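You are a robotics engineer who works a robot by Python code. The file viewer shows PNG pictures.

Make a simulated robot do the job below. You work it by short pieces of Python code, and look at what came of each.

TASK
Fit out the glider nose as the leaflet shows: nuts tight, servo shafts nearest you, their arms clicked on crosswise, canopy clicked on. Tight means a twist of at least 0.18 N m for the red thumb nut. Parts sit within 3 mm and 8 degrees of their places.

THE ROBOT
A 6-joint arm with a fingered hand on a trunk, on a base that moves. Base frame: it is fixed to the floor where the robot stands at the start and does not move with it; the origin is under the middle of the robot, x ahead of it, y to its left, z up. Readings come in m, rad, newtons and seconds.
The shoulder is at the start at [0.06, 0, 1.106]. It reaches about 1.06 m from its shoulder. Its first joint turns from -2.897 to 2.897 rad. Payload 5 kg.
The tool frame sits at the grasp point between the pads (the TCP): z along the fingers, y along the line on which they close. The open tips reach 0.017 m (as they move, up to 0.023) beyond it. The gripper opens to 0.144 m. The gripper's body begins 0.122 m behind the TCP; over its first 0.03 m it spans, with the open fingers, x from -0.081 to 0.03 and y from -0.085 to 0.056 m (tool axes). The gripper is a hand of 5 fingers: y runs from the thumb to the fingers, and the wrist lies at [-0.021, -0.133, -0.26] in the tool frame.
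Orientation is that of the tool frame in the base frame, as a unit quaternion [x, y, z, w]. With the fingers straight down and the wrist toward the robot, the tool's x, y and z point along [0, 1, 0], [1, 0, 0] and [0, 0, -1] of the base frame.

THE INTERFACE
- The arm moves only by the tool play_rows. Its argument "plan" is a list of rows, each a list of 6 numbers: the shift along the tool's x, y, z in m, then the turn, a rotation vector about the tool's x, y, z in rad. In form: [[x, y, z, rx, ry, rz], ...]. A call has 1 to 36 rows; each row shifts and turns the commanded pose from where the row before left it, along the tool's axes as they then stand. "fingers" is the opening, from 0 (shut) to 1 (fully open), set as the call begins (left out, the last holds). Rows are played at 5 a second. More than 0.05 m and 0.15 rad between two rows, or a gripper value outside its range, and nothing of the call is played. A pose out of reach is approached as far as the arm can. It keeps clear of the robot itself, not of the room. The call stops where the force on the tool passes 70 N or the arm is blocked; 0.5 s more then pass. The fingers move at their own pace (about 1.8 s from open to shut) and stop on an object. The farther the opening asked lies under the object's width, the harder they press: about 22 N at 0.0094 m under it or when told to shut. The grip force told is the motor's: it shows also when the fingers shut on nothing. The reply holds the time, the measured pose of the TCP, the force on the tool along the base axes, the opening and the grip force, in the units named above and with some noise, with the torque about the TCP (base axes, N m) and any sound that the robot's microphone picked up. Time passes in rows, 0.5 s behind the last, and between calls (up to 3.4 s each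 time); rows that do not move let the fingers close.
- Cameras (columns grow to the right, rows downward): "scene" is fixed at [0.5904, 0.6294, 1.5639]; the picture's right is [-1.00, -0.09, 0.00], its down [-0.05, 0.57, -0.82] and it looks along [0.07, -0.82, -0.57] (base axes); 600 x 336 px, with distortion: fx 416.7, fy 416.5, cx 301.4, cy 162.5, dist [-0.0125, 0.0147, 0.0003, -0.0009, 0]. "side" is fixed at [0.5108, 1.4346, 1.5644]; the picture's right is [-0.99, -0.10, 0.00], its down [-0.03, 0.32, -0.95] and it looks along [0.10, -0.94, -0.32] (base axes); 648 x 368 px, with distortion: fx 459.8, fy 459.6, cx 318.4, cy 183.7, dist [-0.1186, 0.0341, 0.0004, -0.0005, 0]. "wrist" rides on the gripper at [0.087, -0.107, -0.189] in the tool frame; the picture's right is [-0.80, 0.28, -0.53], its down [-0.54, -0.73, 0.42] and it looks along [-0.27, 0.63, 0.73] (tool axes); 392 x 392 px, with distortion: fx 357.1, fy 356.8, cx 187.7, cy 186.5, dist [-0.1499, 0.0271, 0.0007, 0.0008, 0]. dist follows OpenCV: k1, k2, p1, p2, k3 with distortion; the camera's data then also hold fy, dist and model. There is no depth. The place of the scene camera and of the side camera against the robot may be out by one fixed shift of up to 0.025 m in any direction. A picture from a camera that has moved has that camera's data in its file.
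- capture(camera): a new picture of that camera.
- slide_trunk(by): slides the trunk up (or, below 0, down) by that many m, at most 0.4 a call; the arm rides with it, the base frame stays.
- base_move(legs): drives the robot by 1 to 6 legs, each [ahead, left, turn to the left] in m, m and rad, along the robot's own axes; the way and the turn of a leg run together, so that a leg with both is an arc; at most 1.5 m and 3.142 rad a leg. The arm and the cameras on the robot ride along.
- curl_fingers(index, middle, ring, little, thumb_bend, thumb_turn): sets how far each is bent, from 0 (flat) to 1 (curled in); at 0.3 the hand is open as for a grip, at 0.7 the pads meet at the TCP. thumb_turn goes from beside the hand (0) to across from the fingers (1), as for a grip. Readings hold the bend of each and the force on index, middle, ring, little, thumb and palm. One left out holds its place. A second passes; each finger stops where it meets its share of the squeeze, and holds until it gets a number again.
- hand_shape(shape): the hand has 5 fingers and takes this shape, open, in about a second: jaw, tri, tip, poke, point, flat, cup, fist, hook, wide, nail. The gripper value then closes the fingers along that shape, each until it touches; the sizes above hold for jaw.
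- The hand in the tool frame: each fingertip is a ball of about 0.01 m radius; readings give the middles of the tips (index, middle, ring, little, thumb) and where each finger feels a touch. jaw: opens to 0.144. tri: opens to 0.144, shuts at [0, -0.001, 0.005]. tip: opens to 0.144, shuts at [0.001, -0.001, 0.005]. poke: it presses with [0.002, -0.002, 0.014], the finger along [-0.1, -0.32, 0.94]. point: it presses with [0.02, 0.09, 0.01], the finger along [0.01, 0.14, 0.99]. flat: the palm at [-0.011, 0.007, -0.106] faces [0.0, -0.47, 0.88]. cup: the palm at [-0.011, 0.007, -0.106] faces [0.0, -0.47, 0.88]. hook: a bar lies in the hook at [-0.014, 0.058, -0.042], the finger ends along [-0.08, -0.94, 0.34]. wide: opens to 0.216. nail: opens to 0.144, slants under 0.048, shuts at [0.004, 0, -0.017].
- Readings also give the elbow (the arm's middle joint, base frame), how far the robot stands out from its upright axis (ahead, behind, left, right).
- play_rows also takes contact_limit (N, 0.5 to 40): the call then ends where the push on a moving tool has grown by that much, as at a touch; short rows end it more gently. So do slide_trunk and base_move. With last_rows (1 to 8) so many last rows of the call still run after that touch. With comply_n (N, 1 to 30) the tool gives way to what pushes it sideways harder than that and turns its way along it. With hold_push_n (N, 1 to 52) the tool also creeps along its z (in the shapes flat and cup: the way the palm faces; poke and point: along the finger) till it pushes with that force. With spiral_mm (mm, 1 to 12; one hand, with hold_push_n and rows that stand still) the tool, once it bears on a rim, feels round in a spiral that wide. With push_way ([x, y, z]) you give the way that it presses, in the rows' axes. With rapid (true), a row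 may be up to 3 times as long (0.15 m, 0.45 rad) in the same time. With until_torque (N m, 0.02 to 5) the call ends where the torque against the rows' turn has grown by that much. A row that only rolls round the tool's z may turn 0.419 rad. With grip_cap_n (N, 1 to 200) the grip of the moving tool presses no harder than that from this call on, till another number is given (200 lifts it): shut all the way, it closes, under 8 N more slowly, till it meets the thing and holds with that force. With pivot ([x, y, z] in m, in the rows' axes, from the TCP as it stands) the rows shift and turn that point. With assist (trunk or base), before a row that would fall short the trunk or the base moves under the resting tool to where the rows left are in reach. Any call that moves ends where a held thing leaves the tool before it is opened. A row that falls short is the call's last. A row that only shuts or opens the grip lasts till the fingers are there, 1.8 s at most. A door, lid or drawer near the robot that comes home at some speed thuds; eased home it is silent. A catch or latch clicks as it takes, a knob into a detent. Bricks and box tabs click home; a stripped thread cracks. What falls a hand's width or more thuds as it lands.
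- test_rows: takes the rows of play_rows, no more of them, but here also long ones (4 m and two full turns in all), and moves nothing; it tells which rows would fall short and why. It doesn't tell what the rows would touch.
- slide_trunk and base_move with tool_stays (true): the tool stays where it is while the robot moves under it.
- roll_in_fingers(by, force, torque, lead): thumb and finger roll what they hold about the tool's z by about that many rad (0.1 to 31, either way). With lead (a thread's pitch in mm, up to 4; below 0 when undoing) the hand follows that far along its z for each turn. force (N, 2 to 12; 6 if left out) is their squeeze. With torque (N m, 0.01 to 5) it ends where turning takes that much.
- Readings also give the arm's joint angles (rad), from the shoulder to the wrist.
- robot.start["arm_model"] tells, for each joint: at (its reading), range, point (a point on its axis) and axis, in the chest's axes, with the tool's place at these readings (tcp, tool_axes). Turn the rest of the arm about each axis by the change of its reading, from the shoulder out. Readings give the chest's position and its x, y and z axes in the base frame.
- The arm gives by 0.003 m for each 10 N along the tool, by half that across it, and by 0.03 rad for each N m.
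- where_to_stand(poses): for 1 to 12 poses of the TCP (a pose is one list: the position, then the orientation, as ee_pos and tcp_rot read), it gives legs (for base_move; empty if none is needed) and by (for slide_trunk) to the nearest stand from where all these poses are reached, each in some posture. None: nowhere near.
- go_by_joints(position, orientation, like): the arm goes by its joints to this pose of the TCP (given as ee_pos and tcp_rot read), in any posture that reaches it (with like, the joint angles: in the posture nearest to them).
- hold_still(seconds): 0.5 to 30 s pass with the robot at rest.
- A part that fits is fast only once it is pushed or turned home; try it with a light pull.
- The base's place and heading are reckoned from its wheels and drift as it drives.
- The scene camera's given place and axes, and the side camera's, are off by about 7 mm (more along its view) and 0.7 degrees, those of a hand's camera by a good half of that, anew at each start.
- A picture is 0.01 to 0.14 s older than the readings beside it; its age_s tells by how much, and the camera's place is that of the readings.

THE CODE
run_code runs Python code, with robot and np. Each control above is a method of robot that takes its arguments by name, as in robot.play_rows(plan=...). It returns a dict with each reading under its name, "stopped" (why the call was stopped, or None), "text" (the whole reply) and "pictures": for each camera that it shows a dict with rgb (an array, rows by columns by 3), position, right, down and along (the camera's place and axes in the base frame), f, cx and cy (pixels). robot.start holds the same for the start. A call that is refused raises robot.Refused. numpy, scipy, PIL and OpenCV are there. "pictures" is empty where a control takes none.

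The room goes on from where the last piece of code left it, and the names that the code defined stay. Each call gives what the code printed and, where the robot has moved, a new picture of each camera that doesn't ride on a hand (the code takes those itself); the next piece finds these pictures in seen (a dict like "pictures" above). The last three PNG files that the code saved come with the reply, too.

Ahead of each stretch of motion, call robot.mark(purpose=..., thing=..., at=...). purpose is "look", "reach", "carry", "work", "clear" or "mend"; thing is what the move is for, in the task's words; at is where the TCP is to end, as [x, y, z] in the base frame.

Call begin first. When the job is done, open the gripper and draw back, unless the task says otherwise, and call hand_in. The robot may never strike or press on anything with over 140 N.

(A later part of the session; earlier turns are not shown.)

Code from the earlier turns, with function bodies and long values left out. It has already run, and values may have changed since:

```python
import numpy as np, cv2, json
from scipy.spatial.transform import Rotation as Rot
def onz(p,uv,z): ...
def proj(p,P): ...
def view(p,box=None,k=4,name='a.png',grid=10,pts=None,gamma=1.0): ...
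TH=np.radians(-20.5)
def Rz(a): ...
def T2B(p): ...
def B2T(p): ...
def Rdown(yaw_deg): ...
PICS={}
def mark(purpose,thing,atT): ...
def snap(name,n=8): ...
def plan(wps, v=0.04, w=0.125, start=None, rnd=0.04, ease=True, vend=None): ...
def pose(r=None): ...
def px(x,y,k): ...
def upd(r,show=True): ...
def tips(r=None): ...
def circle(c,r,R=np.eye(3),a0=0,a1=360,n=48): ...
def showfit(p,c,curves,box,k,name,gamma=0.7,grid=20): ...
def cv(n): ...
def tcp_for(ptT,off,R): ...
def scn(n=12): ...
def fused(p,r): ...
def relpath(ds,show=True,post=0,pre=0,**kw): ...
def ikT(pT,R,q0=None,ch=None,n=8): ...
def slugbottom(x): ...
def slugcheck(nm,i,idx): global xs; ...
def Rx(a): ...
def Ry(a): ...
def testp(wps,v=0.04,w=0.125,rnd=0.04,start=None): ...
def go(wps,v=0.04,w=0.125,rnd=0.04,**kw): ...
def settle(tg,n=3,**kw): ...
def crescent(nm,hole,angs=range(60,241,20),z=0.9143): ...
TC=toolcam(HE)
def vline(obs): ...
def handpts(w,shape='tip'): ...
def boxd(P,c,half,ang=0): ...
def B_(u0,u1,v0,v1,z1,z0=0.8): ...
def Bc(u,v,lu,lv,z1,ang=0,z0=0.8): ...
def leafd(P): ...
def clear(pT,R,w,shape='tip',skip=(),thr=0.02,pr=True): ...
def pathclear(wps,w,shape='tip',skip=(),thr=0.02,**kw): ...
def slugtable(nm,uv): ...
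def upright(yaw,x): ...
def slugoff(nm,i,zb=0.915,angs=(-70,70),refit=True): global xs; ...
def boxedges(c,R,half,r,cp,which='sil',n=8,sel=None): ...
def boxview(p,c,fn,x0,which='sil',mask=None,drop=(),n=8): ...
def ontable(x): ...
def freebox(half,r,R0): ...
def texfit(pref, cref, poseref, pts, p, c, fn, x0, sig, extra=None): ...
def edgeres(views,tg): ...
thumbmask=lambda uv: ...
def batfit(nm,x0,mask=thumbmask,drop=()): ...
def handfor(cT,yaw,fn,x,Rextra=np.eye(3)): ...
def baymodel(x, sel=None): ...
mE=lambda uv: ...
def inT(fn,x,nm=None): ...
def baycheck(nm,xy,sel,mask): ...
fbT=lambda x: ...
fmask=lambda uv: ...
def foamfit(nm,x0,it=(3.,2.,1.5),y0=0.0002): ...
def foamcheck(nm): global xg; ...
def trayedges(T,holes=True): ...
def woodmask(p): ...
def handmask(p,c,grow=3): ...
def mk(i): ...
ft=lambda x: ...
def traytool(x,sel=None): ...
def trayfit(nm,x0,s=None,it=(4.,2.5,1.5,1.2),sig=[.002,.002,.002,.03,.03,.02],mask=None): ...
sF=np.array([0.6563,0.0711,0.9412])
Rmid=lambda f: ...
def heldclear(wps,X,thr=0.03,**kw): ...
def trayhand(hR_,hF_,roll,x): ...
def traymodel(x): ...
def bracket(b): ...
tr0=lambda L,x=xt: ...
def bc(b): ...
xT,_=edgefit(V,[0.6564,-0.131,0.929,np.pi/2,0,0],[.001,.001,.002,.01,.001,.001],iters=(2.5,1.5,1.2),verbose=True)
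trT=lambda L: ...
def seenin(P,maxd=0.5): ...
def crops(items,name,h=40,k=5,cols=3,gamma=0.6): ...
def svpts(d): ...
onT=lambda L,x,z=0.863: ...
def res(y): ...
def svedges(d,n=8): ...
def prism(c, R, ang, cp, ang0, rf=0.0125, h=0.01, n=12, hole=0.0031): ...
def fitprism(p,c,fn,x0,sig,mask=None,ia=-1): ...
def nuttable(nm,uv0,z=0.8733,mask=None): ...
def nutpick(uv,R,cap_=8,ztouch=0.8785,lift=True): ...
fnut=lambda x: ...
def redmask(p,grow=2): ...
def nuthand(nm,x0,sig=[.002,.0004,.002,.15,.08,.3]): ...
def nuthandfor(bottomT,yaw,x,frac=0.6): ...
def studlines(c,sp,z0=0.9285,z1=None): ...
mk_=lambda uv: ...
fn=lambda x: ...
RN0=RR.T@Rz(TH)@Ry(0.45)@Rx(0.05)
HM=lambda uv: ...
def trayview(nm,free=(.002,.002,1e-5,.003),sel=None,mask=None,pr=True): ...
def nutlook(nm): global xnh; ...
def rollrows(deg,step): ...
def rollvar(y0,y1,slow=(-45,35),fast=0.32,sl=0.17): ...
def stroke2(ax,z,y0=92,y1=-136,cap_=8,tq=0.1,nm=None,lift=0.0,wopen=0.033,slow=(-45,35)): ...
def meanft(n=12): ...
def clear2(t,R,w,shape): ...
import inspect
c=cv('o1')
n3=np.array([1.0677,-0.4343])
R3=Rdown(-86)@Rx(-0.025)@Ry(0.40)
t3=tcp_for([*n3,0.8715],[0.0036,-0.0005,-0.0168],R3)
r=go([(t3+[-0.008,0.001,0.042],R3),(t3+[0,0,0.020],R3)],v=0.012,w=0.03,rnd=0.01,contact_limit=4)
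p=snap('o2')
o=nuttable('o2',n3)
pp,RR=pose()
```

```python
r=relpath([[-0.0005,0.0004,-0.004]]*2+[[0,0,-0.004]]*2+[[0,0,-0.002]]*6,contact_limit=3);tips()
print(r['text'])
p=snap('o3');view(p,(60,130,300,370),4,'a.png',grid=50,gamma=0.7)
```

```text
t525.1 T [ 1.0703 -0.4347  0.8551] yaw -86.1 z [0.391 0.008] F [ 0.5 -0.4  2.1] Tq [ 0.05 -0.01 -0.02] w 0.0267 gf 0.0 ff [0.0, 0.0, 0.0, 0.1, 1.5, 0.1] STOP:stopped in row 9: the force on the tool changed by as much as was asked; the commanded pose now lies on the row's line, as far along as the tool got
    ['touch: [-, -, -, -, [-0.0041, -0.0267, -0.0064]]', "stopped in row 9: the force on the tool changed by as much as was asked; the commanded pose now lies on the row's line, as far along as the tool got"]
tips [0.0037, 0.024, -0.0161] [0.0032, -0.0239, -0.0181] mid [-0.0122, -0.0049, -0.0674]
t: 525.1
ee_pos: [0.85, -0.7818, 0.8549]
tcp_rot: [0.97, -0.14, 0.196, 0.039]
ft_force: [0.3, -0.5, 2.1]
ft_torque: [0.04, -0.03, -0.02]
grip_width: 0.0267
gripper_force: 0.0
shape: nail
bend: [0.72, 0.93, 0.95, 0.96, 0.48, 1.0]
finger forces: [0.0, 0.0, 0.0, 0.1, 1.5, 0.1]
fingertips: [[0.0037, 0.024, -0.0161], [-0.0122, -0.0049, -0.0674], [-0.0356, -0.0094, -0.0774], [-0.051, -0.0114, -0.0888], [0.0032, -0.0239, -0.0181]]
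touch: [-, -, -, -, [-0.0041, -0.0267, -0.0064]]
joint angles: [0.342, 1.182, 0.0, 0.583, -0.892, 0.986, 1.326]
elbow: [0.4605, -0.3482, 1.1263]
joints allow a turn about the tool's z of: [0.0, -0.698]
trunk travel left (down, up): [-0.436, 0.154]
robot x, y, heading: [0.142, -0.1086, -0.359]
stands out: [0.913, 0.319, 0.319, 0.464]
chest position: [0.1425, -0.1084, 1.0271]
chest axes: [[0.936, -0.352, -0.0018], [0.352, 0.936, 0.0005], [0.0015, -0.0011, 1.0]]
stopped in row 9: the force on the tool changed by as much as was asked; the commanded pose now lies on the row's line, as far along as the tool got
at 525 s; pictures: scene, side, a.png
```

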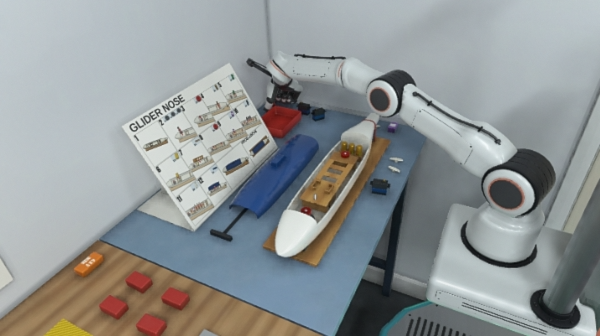

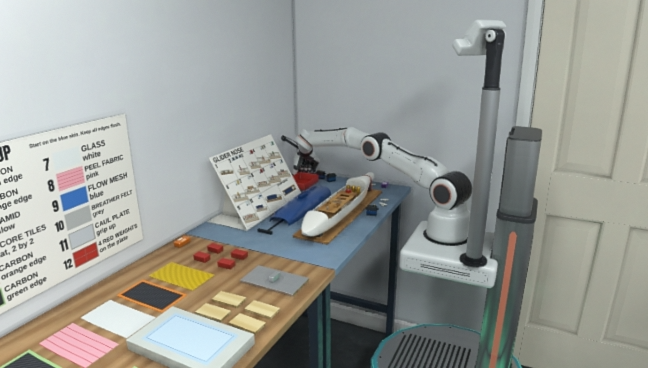

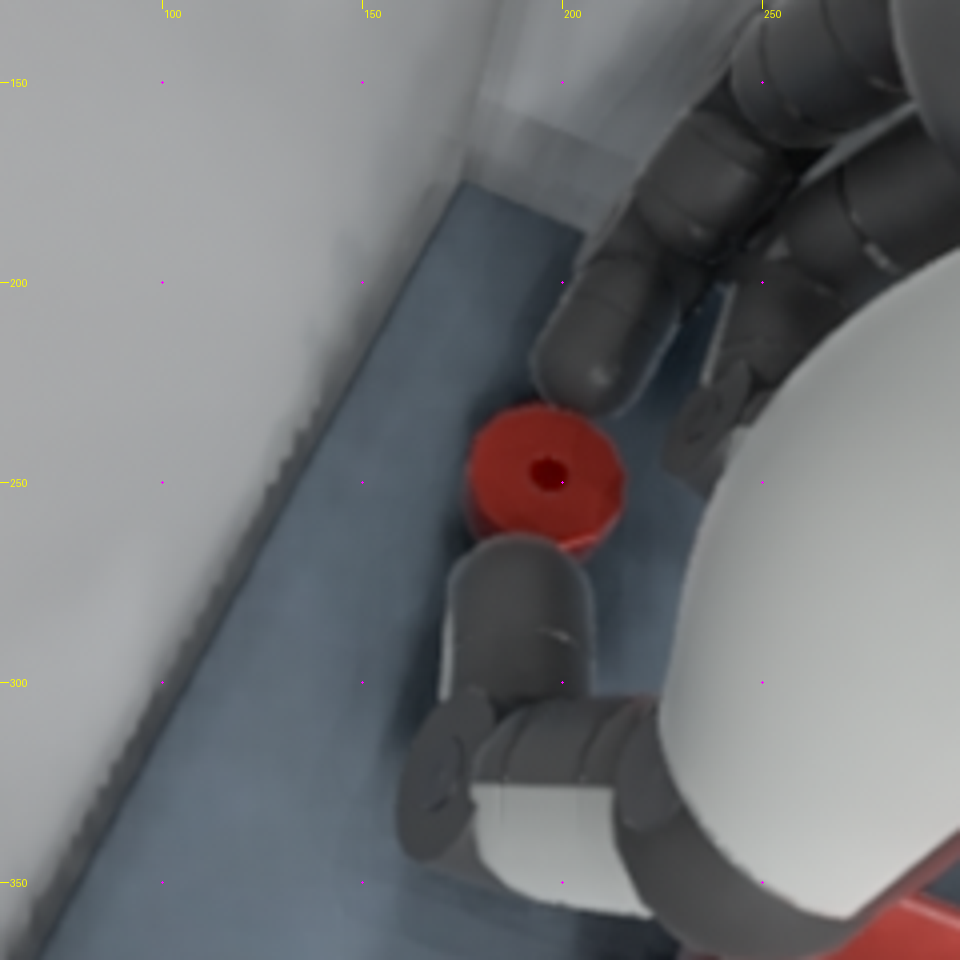

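```python
dn=[float(x) for x in pose()[1].T@np.array([0,0,-1.])]
r=upd(robot.play_rows(plan=[[0.]*6]*2,hold_push_n=3,push_way=dn));tips()
r=upd(robot.play_rows(plan=[[0.]*6]*6,hold_push_n=3,push_way=dn,fingers=0.0,grip_cap_n=6));tips()
p=snap('o4');view(p,(130,160,270,300),6,'a.png',grid=50,gamma=0.7)
```

```text
t525.8 T [ 1.0707 -0.4347  0.8555] yaw -86.1 z [0.392 0.007] F [-0.5  0.3  3.3] Tq [0.05 0.05 0.01] w 0.0267 gf 0.1 ff [0.0, 0.1, 0.0, 0.0, 2.7, 0.0] 
    ['mean force: [-0.17, -0.34, 1.79]', 'touch: [-, -, -, -, [-0.0035, -0.0267, -0.0081]]']
tips [0.0037, 0.024, -0.0161] [0.0032, -0.0239, -0.0181] mid [-0.0122, -0.0049, -0.0674]
t527.5 T [ 1.0706 -0.4336  0.8546] yaw -86.1 z [0.392 0.008] F [-0.   0.3  3.1] Tq [ 0.08  0.01 -0.01] w 0.0208 gf 6.1 ff [4.4, 0.1, 0.0, 0.1, 6.9, 0.0] 
    ['mean force: [0.29, 0.85, 2.97]', 'touch: [[0.0027, 0.0119, -0.017], -, -, -, [0.0026, -0.0165, -0.0138]]']
tips [0.0033, 0.02, -0.0153] [0.0048, -0.0219, -0.0174] mid [-0.0119, -0.0043, -0.0818]
at 528 s; pictures: scene, side, a.png
```

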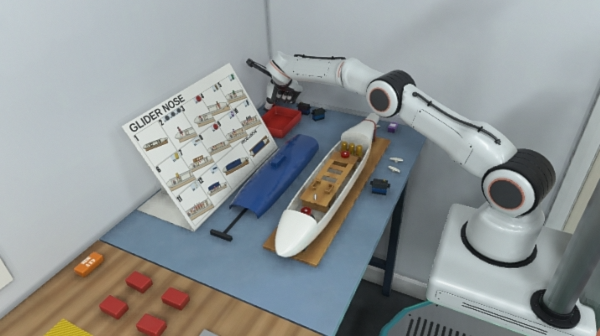

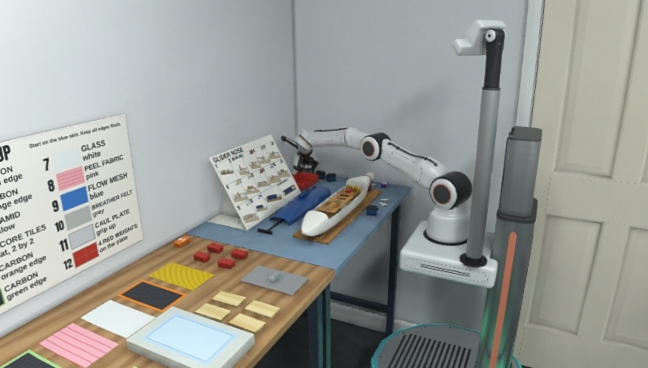

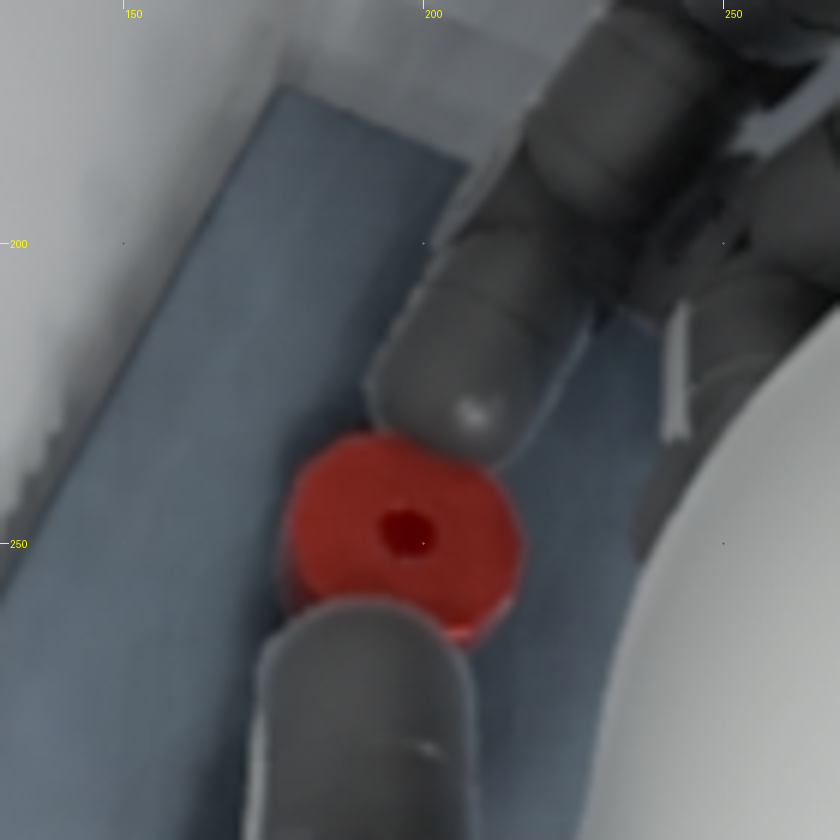

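```python
mark('carry','red nut',[0.660,0.071,0.93])
r=relpath([[0,0,0.003],[0,0,0.004],[-0.001,0,0.006],[-0.002,0.001,0.007]]);tips()
p=snap('o5');view(p,(130,160,270,300),6,'a.png',grid=50,gamma=0.7)
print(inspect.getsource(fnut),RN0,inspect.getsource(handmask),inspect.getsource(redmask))
```

```text
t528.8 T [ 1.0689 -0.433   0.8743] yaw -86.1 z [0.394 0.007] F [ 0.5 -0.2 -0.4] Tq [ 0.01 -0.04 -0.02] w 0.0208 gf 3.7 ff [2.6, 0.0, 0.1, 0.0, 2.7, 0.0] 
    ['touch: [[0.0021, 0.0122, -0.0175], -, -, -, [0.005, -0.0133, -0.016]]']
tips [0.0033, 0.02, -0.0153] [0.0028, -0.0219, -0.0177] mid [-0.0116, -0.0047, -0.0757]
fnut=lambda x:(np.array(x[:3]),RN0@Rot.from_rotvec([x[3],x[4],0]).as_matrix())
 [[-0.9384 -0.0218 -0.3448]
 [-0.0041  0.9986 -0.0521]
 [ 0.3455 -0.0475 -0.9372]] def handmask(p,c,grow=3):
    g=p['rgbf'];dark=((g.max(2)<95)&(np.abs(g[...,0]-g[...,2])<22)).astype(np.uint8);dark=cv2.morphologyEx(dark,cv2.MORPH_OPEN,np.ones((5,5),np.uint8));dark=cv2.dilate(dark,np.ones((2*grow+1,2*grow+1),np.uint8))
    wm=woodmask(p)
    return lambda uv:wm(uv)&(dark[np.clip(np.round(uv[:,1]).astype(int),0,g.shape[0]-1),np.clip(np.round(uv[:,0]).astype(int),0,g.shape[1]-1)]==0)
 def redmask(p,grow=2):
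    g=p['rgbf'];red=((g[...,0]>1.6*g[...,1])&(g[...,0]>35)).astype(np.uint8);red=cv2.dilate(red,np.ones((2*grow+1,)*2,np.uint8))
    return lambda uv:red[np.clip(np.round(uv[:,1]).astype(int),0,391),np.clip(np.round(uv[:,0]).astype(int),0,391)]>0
at 529 s; pictures: scene, side, a.png
```

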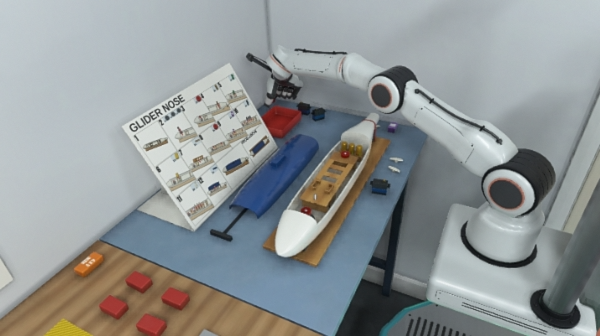

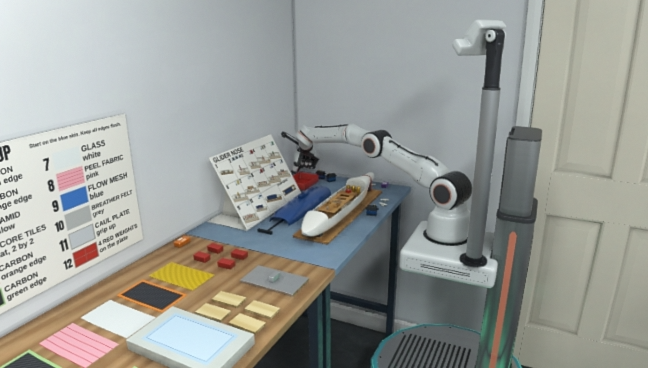

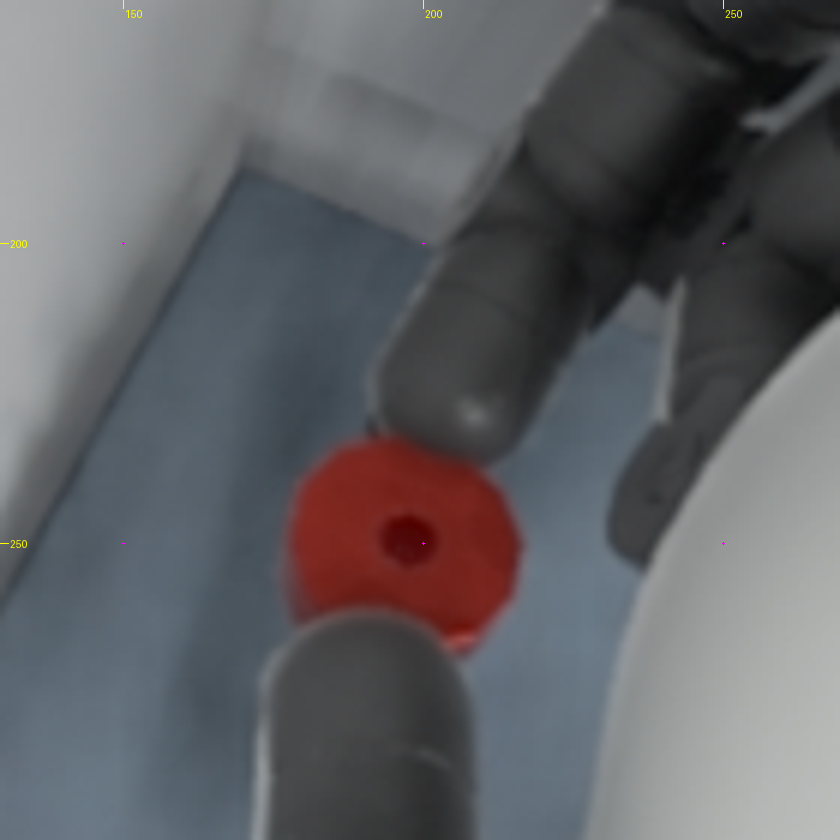

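```python
RN0=fused(PICS['o4'],PICS['o4']['r'])[1].T@Rz(TH)
p4,R4=fused(PICS['o4'],PICS['o4']['r']);x0=np.r_[(T2B([1.068,-0.4345,0.8733])-p4)@R4,0,0,0];print(x0)
def handmask2(p,grow=3):
    g=p['rgbf'];dark=((g.max(2)<80)&(np.abs(g[...,0]-g[...,2])<9)).astype(np.uint8);dark=cv2.morphologyEx(dark,cv2.MORPH_OPEN,np.ones((5,5),np.uint8));dark=cv2.dilate(dark,np.ones((2*grow+1,2*grow+1),np.uint8))
    return lambda uv:(dark[np.clip(np.round(uv[:,1]).astype(int),0,391),np.clip(np.round(uv[:,0]).astype(int),0,391)]==0)
r=upd(robot.hold_still(seconds=0.6));tips();snap('o6')
for nm in ('o4','o5','o6'):
    HM=handmask2(PICS[nm]);x,m=nuthand(nm,x0,sig=[.002,.0006,.002,.1,.08,.3])
showfit(PICS['o6'],TC,m(x),(160,210,240,290),10,'a.png')
```

```text
[ 0.0049  0.0011 -0.0182  0.      0.      0.    ]
t529.4 T [ 1.0689 -0.4329  0.8741] yaw -86.1 z [0.394 0.007] F [-0.5  0.2 -0.7] Tq [-0.01  0.02  0.01] w 0.0208 gf 2.7 ff [2.6, 0.0, 0.0, 0.1, 2.6, 0.0] 
    ['mean force: [-0.1, 0.18, 0.21]', 'touch: [[0.0019, 0.0118, -0.0176], -, -, -, [0.004, -0.0131, -0.0163]]']
tips [0.0033, 0.02, -0.0153] [0.0028, -0.0219, -0.0177] mid [-0.0116, -0.0047, -0.0757]
nut [ 0.0043  0.0003 -0.017  -0.07   -0.0052  0.4921] score 0.31 top [ 1.0679 -0.4338  0.8719] bottom [ 1.0679 -0.4345  0.8619] axis [-0.005  0.07   0.998]
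nut [ 0.003   0.0002 -0.0162 -0.1169 -0.042   0.2246] score 0.275 top [ 1.0653 -0.4331  0.8904] bottom [ 1.0657 -0.4342  0.8805] axis [-0.044  0.118  0.992]
nut [ 0.0032  0.0003 -0.016  -0.1294  0.0048  0.6386] score 0.267 top [ 1.0656 -0.4331  0.8901] bottom [ 1.0656 -0.4344  0.8801] axis [0.003 0.13  0.992]
at 529 s; pictures: scene, side, a.png
```

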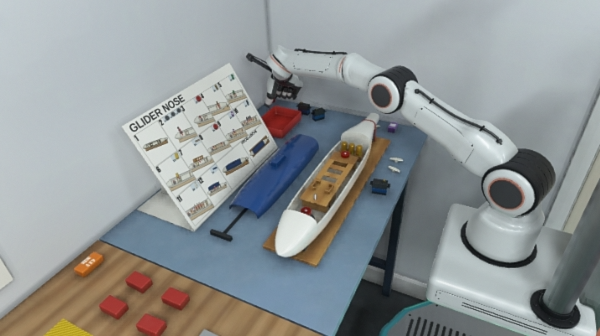

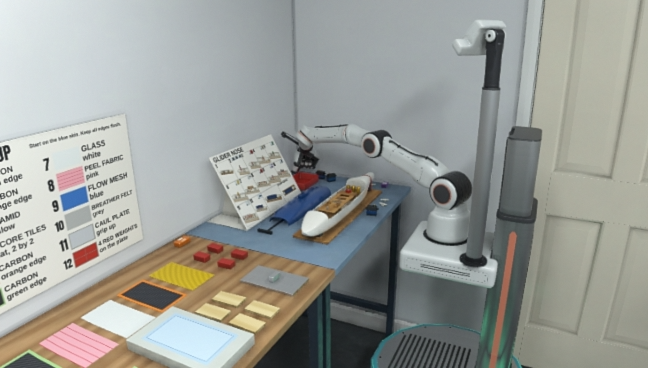

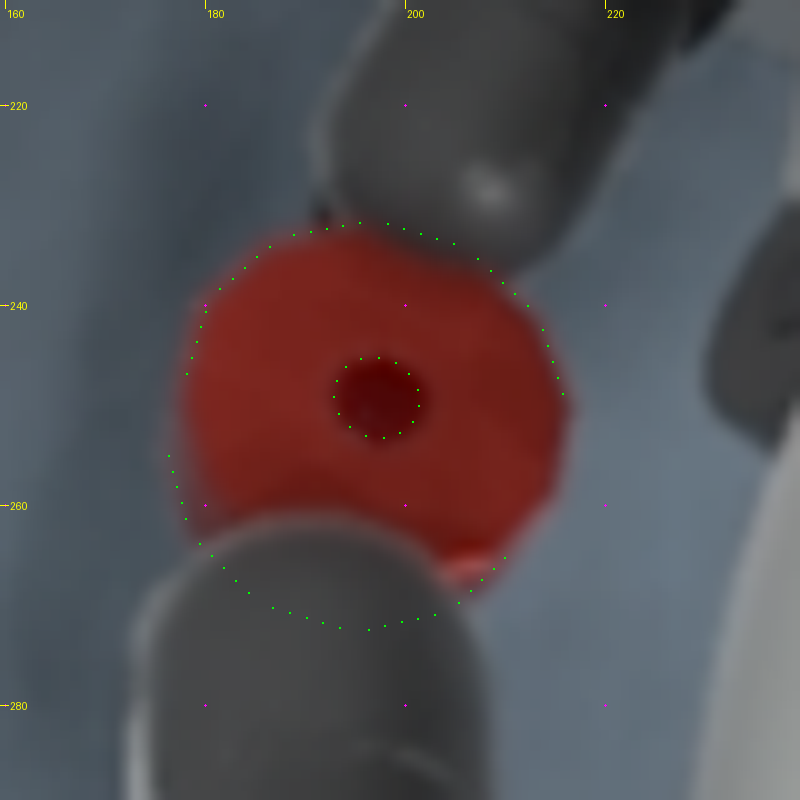

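```python
def redstats(nm,box=(165,215,235,285)):
    g=PICS[nm]['rgbf'][box[1]:box[3],box[0]:box[2]];Y,X=np.mgrid[box[1]:box[3],box[0]:box[2]]
    rr=(g[...,0]-g[...,1])/(g[...,0]+g[...,1]+1);wgt=np.clip((rr-0.1)/0.3,0,1)
    hole=np.clip((rr-0.68)/0.15,0,1)
    return np.round([(wgt*X).sum()/wgt.sum(),(wgt*Y).sum()/wgt.sum(),wgt.sum(),(hole*X).sum()/hole.sum(),(hole*Y).sum()/hole.sum()],2)
r=upd(robot.hold_still(seconds=1.5));tips();snap('o7')
for nm in ('o4','o5','o6','o7'): print(nm,PICS[nm]['r']['t'],redstats(nm))
```

```text
t530.9 T [ 1.069  -0.4328  0.874 ] yaw -86.1 z [0.394 0.007] F [-0.  -0.2  0.6] Tq [-0.02 -0.02 -0.01] w 0.0208 gf 3.0 ff [2.6, 0.0, 0.0, 0.1, 2.5, 0.1] 
    ['mean force: [-0.18, 0.34, -0.33]', 'touch: [[0.002, 0.0124, -0.0173], -, -, -, [0.0041, -0.013, -0.0159]]']
tips [0.0033, 0.02, -0.0153] [0.0028, -0.0219, -0.0177] mid [-0.0116, -0.0047, -0.0757]
o4 527.5 [ 196.6   248.19 1063.8   199.15  249.35]
o5 528.8 [ 196.76  249.38 1057.41  199.49  250.55]
o6 529.4 [ 196.74  249.35 1061.81  199.49  250.28]
o7 530.9 [ 196.75  249.35 1061.23  199.51  250.42]
at 531 s; pictures: scene, side
```

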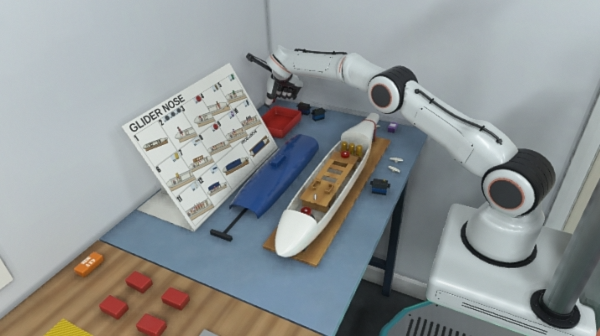

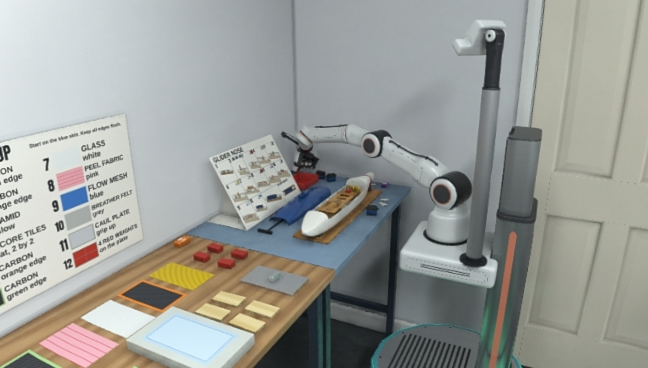

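```python
for nm in ('o3','o4','o7'):
    HM=handmask2(PICS[nm]);x,m=nuthand(nm,x0,sig=[.002,.001,.002,.1,.08,.3])
xN=x.copy()
def nutpose_for(bottomT,yaw,x,frac=0.6):
    y=np.array(x);y[3:5]*=frac;c_,R_=fnut(y);cb=fnut(x)[0]-fnut(x)[1][:,2]*0.01
    z=R_[:,2];Rl=Rot.align_vectors([[0,0,-1.]],[z])[0].as_matrix()
    Rh=Rdown(yaw)@Rl;return np.array(bottomT)-B2T(Rh@cb),Rh
for yw in (-120,-90,-60,-30,0,30):
    t,R=nutpose_for([sF[0],sF[1],sF[2]-0.006],yw,xN);q=ikT(t,R,n=20)
    print(yw,t,clear2(t,R,0.032,'nail')[:4],q if not isinstance(q,tuple) else q[0])
```

```text
nut [ 0.0056 -0.0011 -0.0189 -0.112   0.0019  0.1357] score 0.287 top [ 1.0679 -0.4334  0.8747] bottom [ 1.0679 -0.4345  0.8648] axis [0.002 0.112 0.994]
nut [ 0.0048 -0.0005 -0.0181 -0.0532 -0.0043  0.5236] score 0.281 top [ 1.0679 -0.433   0.8731] bottom [ 1.0679 -0.4335  0.8632] axis [-0.004  0.053  0.999]
nut [ 0.0037 -0.0003 -0.0169 -0.0988  0.0392  0.665 ] score 0.27 top [ 1.0657 -0.4324  0.891 ] bottom [ 1.0653 -0.4334  0.8811] axis [0.037 0.099 0.994]
-120 [0.66   0.0698 0.9283] [(-1, 'brk1', 'idx1'), (12, 'studF', 'idx1'), (13, 'formF', 'idx1'), (16, 'rimN', 'curl')] [-0.6624  0.2338  0.      1.9423 -1.114   1.7801  2.5507]
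-90 [0.6601 0.0718 0.9283] [(3, 'brk1', 'idx1'), (5, 'brk2', 'idx1'), (13, 'studF', 'idx1'), (16, 'formF', 'idx1')] [-0.6939  0.0048  0.      2.2237 -1.1878  1.4058  2.418 ]
-60 [0.6593 0.0736 0.9283] [(-1, 'brk2', 'idx1'), (9, 'brk1', 'curl'), (12, 'studF', 'idx1'), (14, 'formF', 'idx1')] [-0.5894 -0.2318  0.      2.4595 -1.2173  0.9379  2.1948]
-30 [0.6576 0.0748 0.9283] [(5, 'brk2', 'idx1'), (8, 'formF', 'idx1'), (10, 'brk1', 'curl'), (12, 'rimN', 'th1')] [-0.2999 -0.3593  0.      2.5628 -0.789   0.3464  1.4874]
0 [0.6556 0.0749 0.9283] [(6, 'formF', 'idx1'), (9, 'brk2', 'curl'), (11, 'rimN', 'th1'), (12, 'rimF', 'idx1')] [ 0.0005 -0.2489  0.      2.4733  0.8157  0.4983 -0.7633]
30 [0.6538 0.0741 0.9283] [(6, 'brk1', 'th1'), (7, 'formF', 'idx1'), (12, 'brk2', 'curl'), (13, 'rimN', 'th1')] [ 0.1192 -0.0154  0.      2.2443  0.6882  0.9925 -1.3997]
at 531 s; pictures: none, as the robot has not moved
```

```python
xN=np.array([0.004,-0.0007,-0.0175,-0.035,0.01,0.14])
tF,RF=nutpose_for([sF[0],sF[1],sF[2]],-90,xN,frac=1.0);print(tF,B2T(RF[:,2]))
wps=[([1.05,-0.428,0.925],None),([0.90,-0.35,0.965],None),([0.74,-0.08,0.975],RF),(tF+[0.004,-0.008,0.03],RF),(tF+[0,0,0.012],RF)]
print(testp(wps,v=0.036,w=0.1,rnd=0.04))
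for p,R in plan(wps,0.036,0.1,rnd=0.04): print(B2T(p),clear2(B2T(p),R,0.021,'nail')[:3])
```

```text
[0.6597 0.0707 0.9336] [ 0.4027  0.0138 -0.9152]
(True, 'every row is in reach\n')
[ 1.0621 -0.4311  0.8924] [(15, 'wallR', 'idx2'), (18, 'redbox', 'th1'), (23, 'wallB', 'cam')]
[ 1.0449 -0.4244  0.9179] [(22, 'wallR', 'idx2'), (31, 'redbox', 'th1'), (40, 'wallB', 'cam')]
[ 1.0194 -0.4121  0.933 ] [(34, 'wallR', 'idx2'), (43, 'redbox', 'th1'), (51, 'sv3s', 'curl')]
[ 0.989  -0.3963  0.9413] [(50, 'wallR', 'idx2'), (51, 'redbox', 'th1'), (56, 'sv3s', 'curl')]
[ 0.9591 -0.3807  0.9492] [(55, 'sv3s', 'idx1'), (58, 'sv3', 'idx1'), (59, 'redbox', 'th1')]
[ 0.9287 -0.3648  0.9573] [(65, 'redbox', 'idx1'), (69, 'sv3s', 'idx1'), (71, 'sv3', 'idx1')]
[ 0.9026 -0.345   0.9632] [(73, 'redbox', 'idx1'), (75, 'sv2s', 'idx1'), (78, 'sv2', 'idx1')]
[ 0.8813 -0.3184  0.9662] [(78, 'canopy', 'th1'), (82, 'redbox', 'idx1'), (87, 'sv2', 'idx1')]
[ 0.8633 -0.2881  0.9673] [(74, 'canopy', 'th1'), (85, 'hoodR1', 'curl'), (92, 'redbox', 'idx1')]
[ 0.8457 -0.2583  0.9684] [(68, 'hoodR1', 'curl'), (71, 'canopy', 'th1'), (84, 'hoodR2', 'curl')]
[ 0.8277 -0.228   0.9695] [(54, 'hoodR1', 'curl'), (71, 'canopy', 'idx1'), (71, 'hoodR2', 'curl')]
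[ 0.8097 -0.1977  0.9706] [(44, 'hoodR1', 'curl'), (66, 'hoodR2', 'curl'), (67, 'hullF', 'curl')]
[ 0.7921 -0.1679  0.9717] [(39, 'hoodR1', 'curl'), (61, 'slug1', 'curl'), (65, 'hullF', 'curl')]
[ 0.7741 -0.1376  0.9729] [(44, 'hoodR1', 'curl'), (57, 'slug1', 'curl'), (62, 'hullF', 'curl')]
[ 0.7565 -0.1079  0.9739] [(58, 'slug1', 'curl'), (59, 'studR', 'curl'), (62, 'hoodR1', 'curl')]
[ 0.739  -0.0773  0.9739] [(54, 'rimF', 'idx1'), (57, 'studR', 'curl'), (58, 'hullF', 'idx1')]
[ 0.722  -0.0464  0.9723] [(48, 'rimF', 'idx1'), (58, 'brk2', 'th1'), (60, 'studR', 'curl')]
[ 0.7057 -0.016   0.9699] [(45, 'rimF', 'idx1'), (46, 'brk2', 'th1'), (63, 'studF', 'th1')]
[0.6891 0.0151 0.9674] [(39, 'brk2', 'th1'), (45, 'studF', 'th1'), (46, 'rimF', 'idx1')]
[0.6732 0.045  0.9627] [(31, 'brk2', 'idx1'), (31, 'studF', 'th1'), (38, 'brk1', 'idx1')]
[0.6624 0.0653 0.9564] [(25, 'studF', 'th1'), (27, 'brk2', 'idx1'), (28, 'brk1', 'idx1')]
[0.6597 0.0707 0.9456] [(17, 'studF', 'idx1'), (18, 'brk1', 'idx1'), (19, 'brk2', 'idx1')]
at 531 s; pictures: scene, side
```

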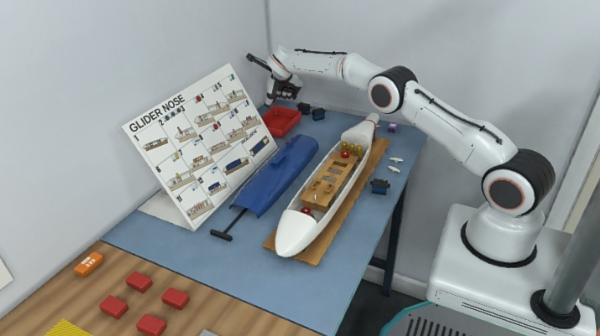

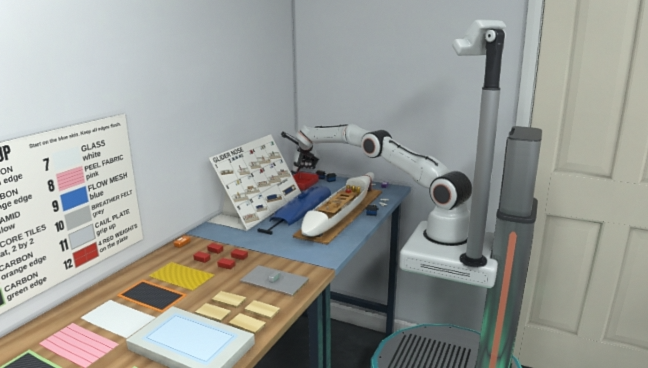

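```python
def camat(tT,R):
    c=dict(TC);p=T2B(tT)
    for k in('right','down','along'): c[k]=R@np.array(TC[k])
    c['position']=p+R@np.array(TC['position']);return c
for off in ([0.016,-0.004,0.012],[0.02,-0.008,0.012],[0.018,0,0.012],[0.016,0.004,0.010]):
    print(off,proj(camat(tF+off,RF),T2B(sF)),proj(camat(tF+off,RF),T2B(sF-[0,0,0.012])))
mark('carry','red nut',tF-[0,0,0.005])
wps=[([1.05,-0.428,0.925],None),([0.90,-0.35,0.965],None),([0.74,-0.06,0.972],RF),(tF+[0.024,-0.008,0.025],RF),(tF+[0.018,0.0,0.012],RF)]
r=go(wps,v=0.036,w=0.1,rnd=0.035);tips()
p=snap('o8');view(p,(100,130,300,330),5,'a.png',grid=50,gamma=0.7,pts=proj(cv('o8'),T2B(sF)));print(redstats('o8'))
```

```text
[0.016, -0.004, 0.012] [[211.3088 276.4076]] [[207.5053 282.9514]]
[0.02, -0.008, 0.012] [[215.3903 283.4975]] [[211.3925 289.816 ]]
[0.018, 0, 0.012] [[215.4753 272.3162]] [[211.5479 278.9681]]
[0.016, 0.004, 0.01] [[214.8328 265.2016]] [[210.9421 272.1165]]
t536.3 T [0.6771 0.0679 0.9428] yaw -89.9 z [0.402 0.013] F [-0.1  0.4 -0.5] Tq [-0.02 -0.02 -0.03] w 0.0197 gf 2.8 ff [2.6, 0.1, 0.0, 0.0, 2.6, 0.0] 
    ['touch: [[0.0019, 0.0118, -0.0166], -, -, -, [0.0036, -0.0126, -0.0163]]']
tips [0.0033, 0.02, -0.0153] [0.0028, -0.0219, -0.0177] mid [-0.0117, -0.0042, -0.0773]
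[ 197.95  249.58 1400.27  200.94  251.45]
at 536 s; pictures: scene, side, a.png
```

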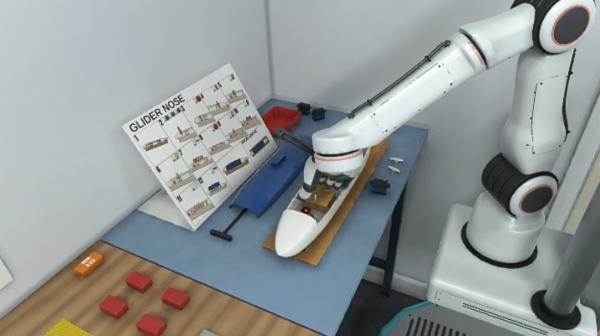

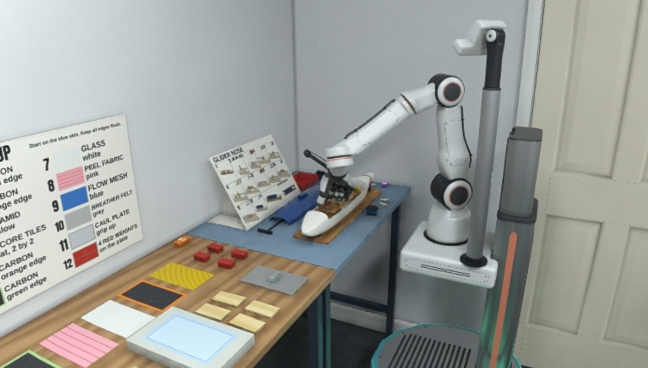

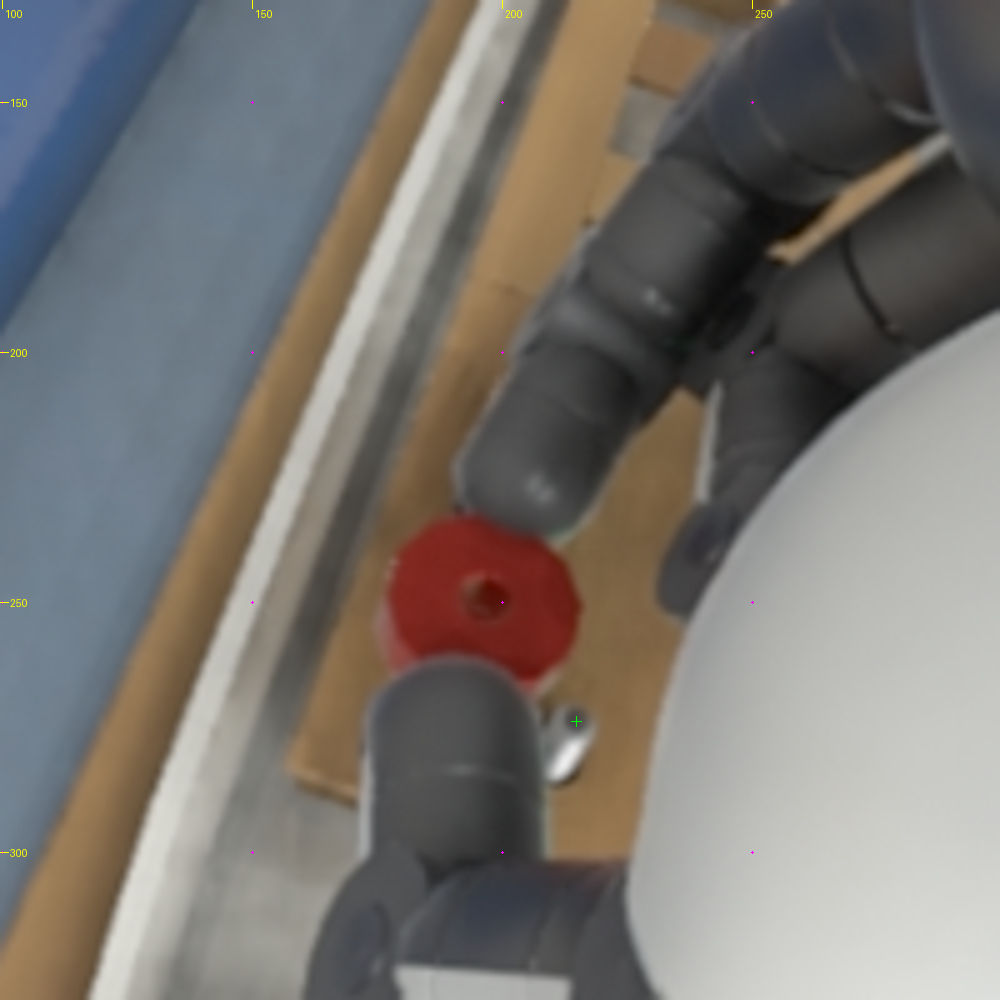

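```python
c=cv('o8');p=PICS['o8']
cur=[circle(T2B(sF),0.0025,np.eye(3),n=24),circle(T2B([sF[0],sF[1],0.9284]),0.0025,np.eye(3),n=24)]+studlines(c,sF)
pp,RR=fused(p,p['r']);cN,RN=fnut(xN)
cur+=[circle(pp+RR@cN,0.0125,RR@RN,n=48),circle(pp+RR@cN,0.003,RR@RN,n=16),circle(pp+RR@(cN-RN[:,2]*0.01),0.0125,RR@RN,n=48)]
showfit(p,c,cur,(168,225,228,295),14,'a.png',gamma=0.7)
view(p,(168,225,228,295),14,'b.png',grid=10,gamma=0.7)
HM=handmask2(p);x,m=nuthand('o8',xN,sig=[.002,.0004,.002,.05,.08,.3])
```

```text
nut [ 0.0043 -0.0011 -0.0178 -0.0253 -0.0185  0.1254] score 0.302 top [0.6739 0.0687 0.9608] bottom [0.6742 0.0688 0.9508] axis [-0.028 -0.008  1.   ]
at 536 s; pictures: a.png, b.png
```

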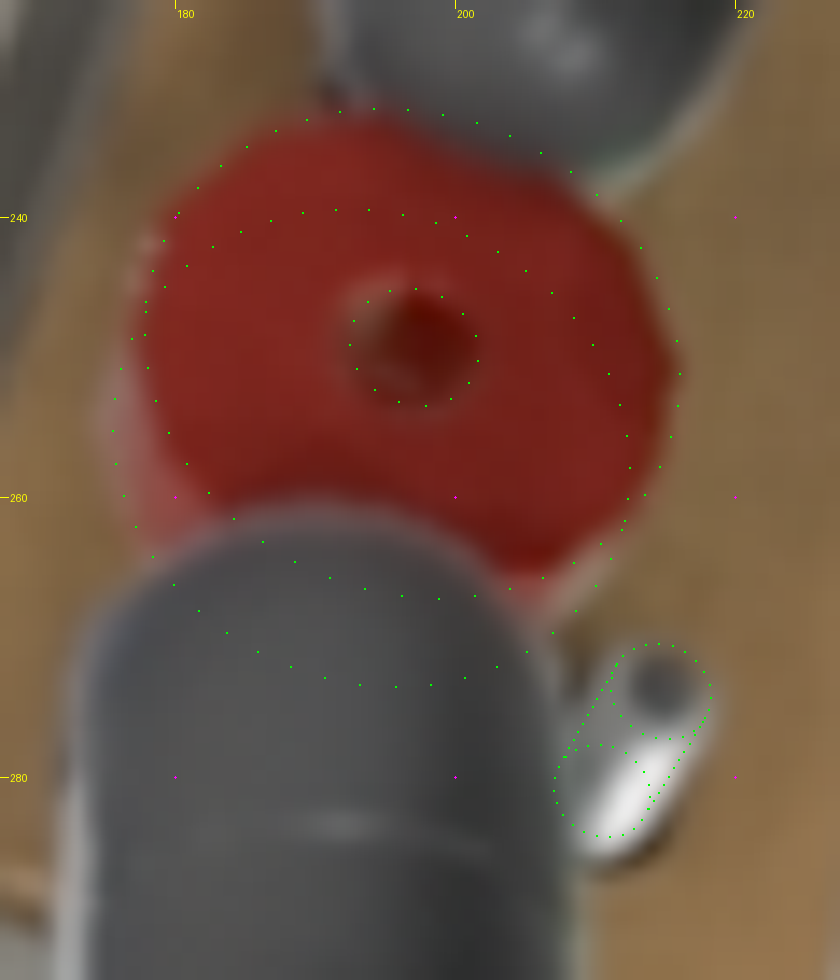

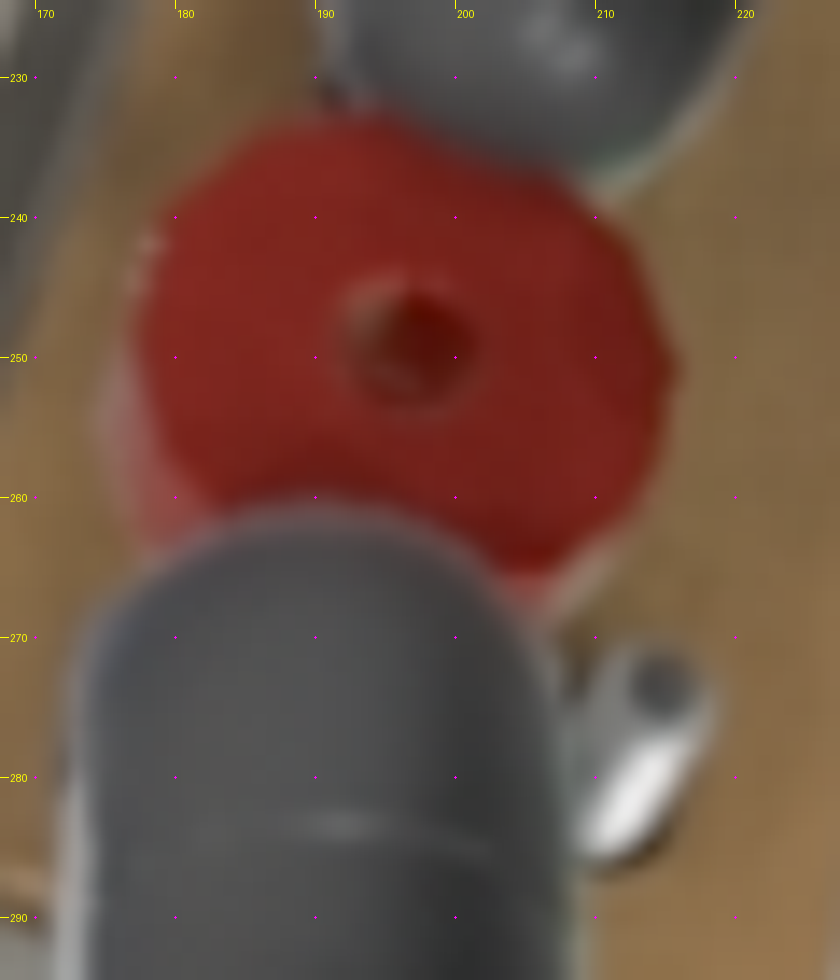

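```python
xN=x.copy();xN[4]=-0.025
def nutbottom(x=None):
    x=xN if x is None else x;pp,RR=pose();c_,R_=fnut(x);return B2T(pp+RR@(c_-R_[:,2]*0.01))
e=sF+[0,0,0.0045]-nutbottom();print(e)
r=relpath([e*[.45,.45,.2],e*[.4,.4,.4],e*[.15,.15,.4]]);print(nutbottom())
p=snap('o9');c=cv('o9');x9,mm=trayview('o9');xo8,_=trayview('o8');print(x9-xT[:4],xo8-xT[:4])
showfit(p,c,mm(x9)+[circle(T2B(sF),0.0025,np.eye(3),n=24)],(130,150,270,320),6,'a.png',gamma=0.7)
```

```text
[-0.0179  0.0023 -0.0051]
t537.2 T [0.6584 0.0715 0.9389] yaw -89.9 z [0.403 0.012] F [ 0.1 -0.2 -0.3] Tq [-0.03 -0.    0.01] w 0.0197 gf 2.7 ff [2.5, 0.0, 0.0, 0.0, 2.6, 0.0] 
    ['touch: [[0.0019, 0.0122, -0.016], -, -, -, [0.0036, -0.0136, -0.0157]]']
[0.6555 0.0724 0.9469]
fit [ 0.657  -0.1299  0.9284  1.5746] sd [0.0001 0.0001 0.     0.0008] n 92 med px 0.14658697066650497
fit [ 0.6567 -0.1301  0.9284  1.5735] sd [0.0001 0.0002 0.     0.0023] n 37 med px 0.16427582711530175
[ 0.0006  0.0008  0.     -0.0006] [ 0.0002  0.0007  0.     -0.0016]
at 537 s; pictures: scene, side, a.png
```

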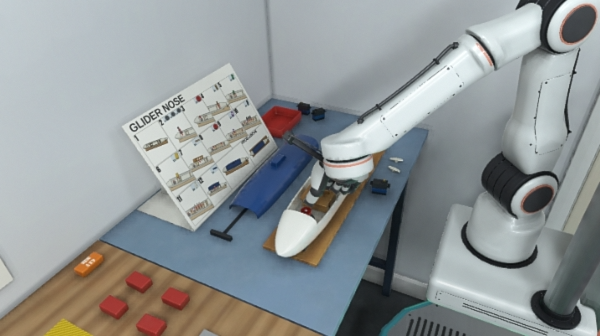

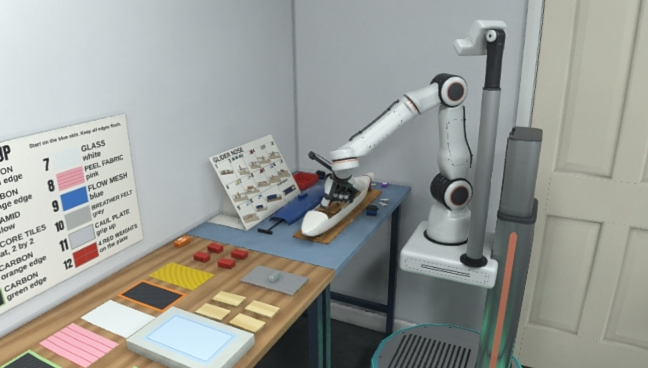

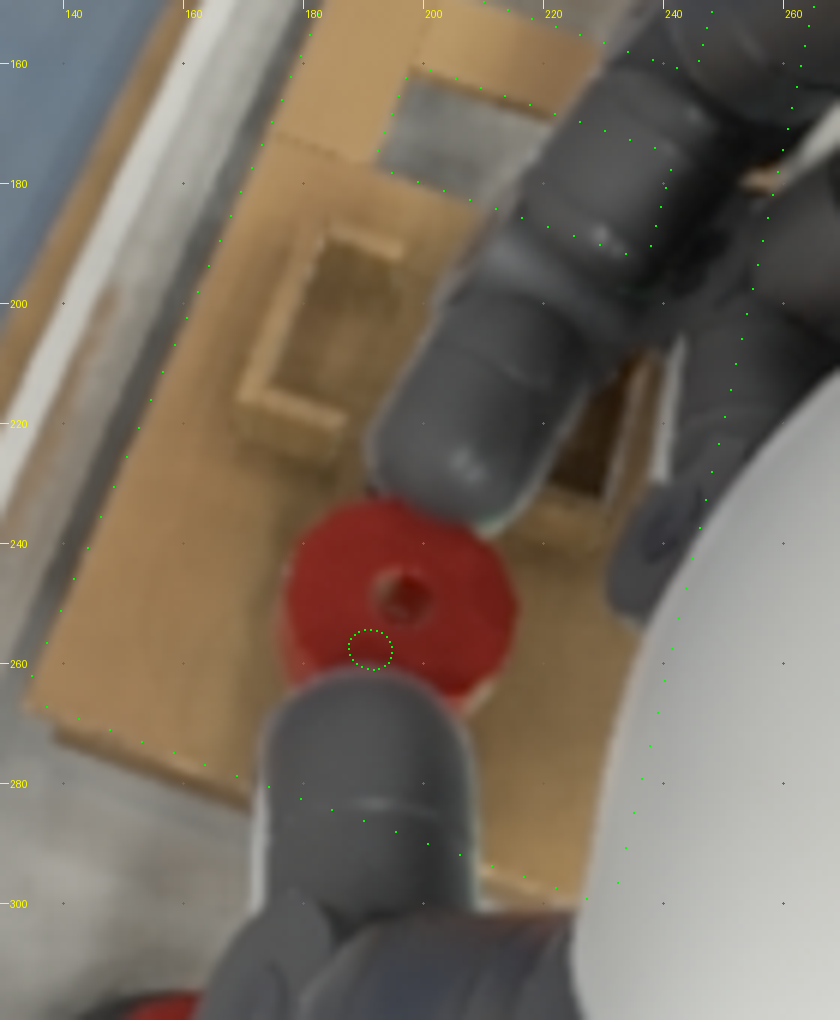

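```python
sFn=np.array([0.6565,0.0712,sF[2]])
e=sFn+[0,0,0.002]-nutbottom()
r=relpath([e*[.7,.7,.5],e*[.3,.3,.5]]);print(nutbottom(),nutbottom()-sFn)
```

```text
t538.1 T [0.6593 0.0708 0.9353] yaw -89.9 z [0.401 0.013] F [-1.3 -0.8 -0.8] Tq [ 0.   -0.03  0.  ] w 0.0197 gf 2.7 ff [2.6, 0.0, 0.1, 0.1, 2.5, 0.0] 
    ['touch: [[0.0019, 0.012, -0.0159], -, -, -, [0.0042, -0.0131, -0.0164]]']
[0.6564 0.0716 0.9433] [-0.0001  0.0004  0.0021]
at 538 s; pictures: scene, side
```

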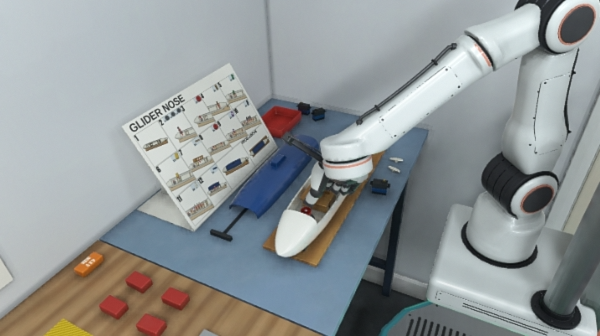

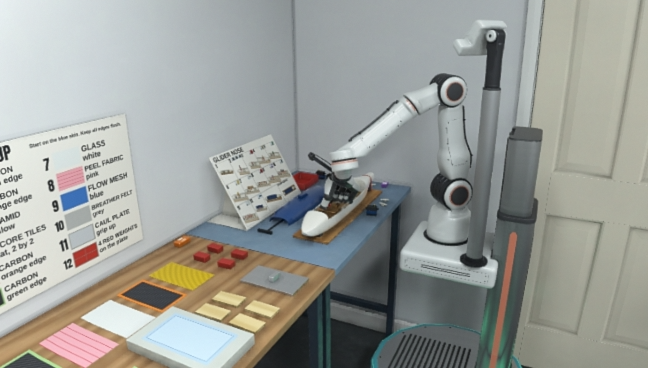

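```python
r=relpath([[0,-0.0002,-0.0015]]+[[0,0,-0.0015]]*5,contact_limit=2);tips();print(nutbottom()-sFn)
p=snap('o10');HM=handmask2(p);x,m=nuthand('o10',xN,sig=[.002,.0004,.002,.05,.08,.3])
view(p,(168,225,228,295),14,'b.png',grid=10,gamma=0.7)
S=scn();crops([(S,sF)],'a.png',h=30,k=12,cols=1)
```

```text
t540.2 T [0.6604 0.0711 0.928 ] yaw -90.0 z [0.401 0.013] F [-0.4 -1.4 -0.8] Tq [ 0.04 -0.01  0.02] w 0.0201 gf 3.6 ff [3.5, 0.1, 0.1, 0.0, 2.4, 0.0] STOP:stopped in row 6: the force on the tool changed by as much as was asked; the commanded pose now lies on the row's line, as far along as the tool got
    ['touch: [[0.0027, 0.0115, -0.0164], -, -, -, [0.004, -0.0122, -0.0157]]', "stopped in row 6: the force on the tool changed by as much as was asked; the commanded pose now lies on the row's line, as far along as the tool got"]
tips [0.0033, 0.02, -0.0153] [0.0028, -0.0219, -0.0177] mid [-0.0116, -0.0048, -0.0767]
[ 0.0009  0.0007 -0.0051]
nut [ 0.005  -0.0012 -0.0193 -0.0947  0.0065  0.1491] score 0.269 top [0.6572 0.072  0.9477] bottom [0.6572 0.0714 0.9378] axis [0.002 0.06  0.998]
at 540 s; pictures: scene, side, b.png, a.png
```

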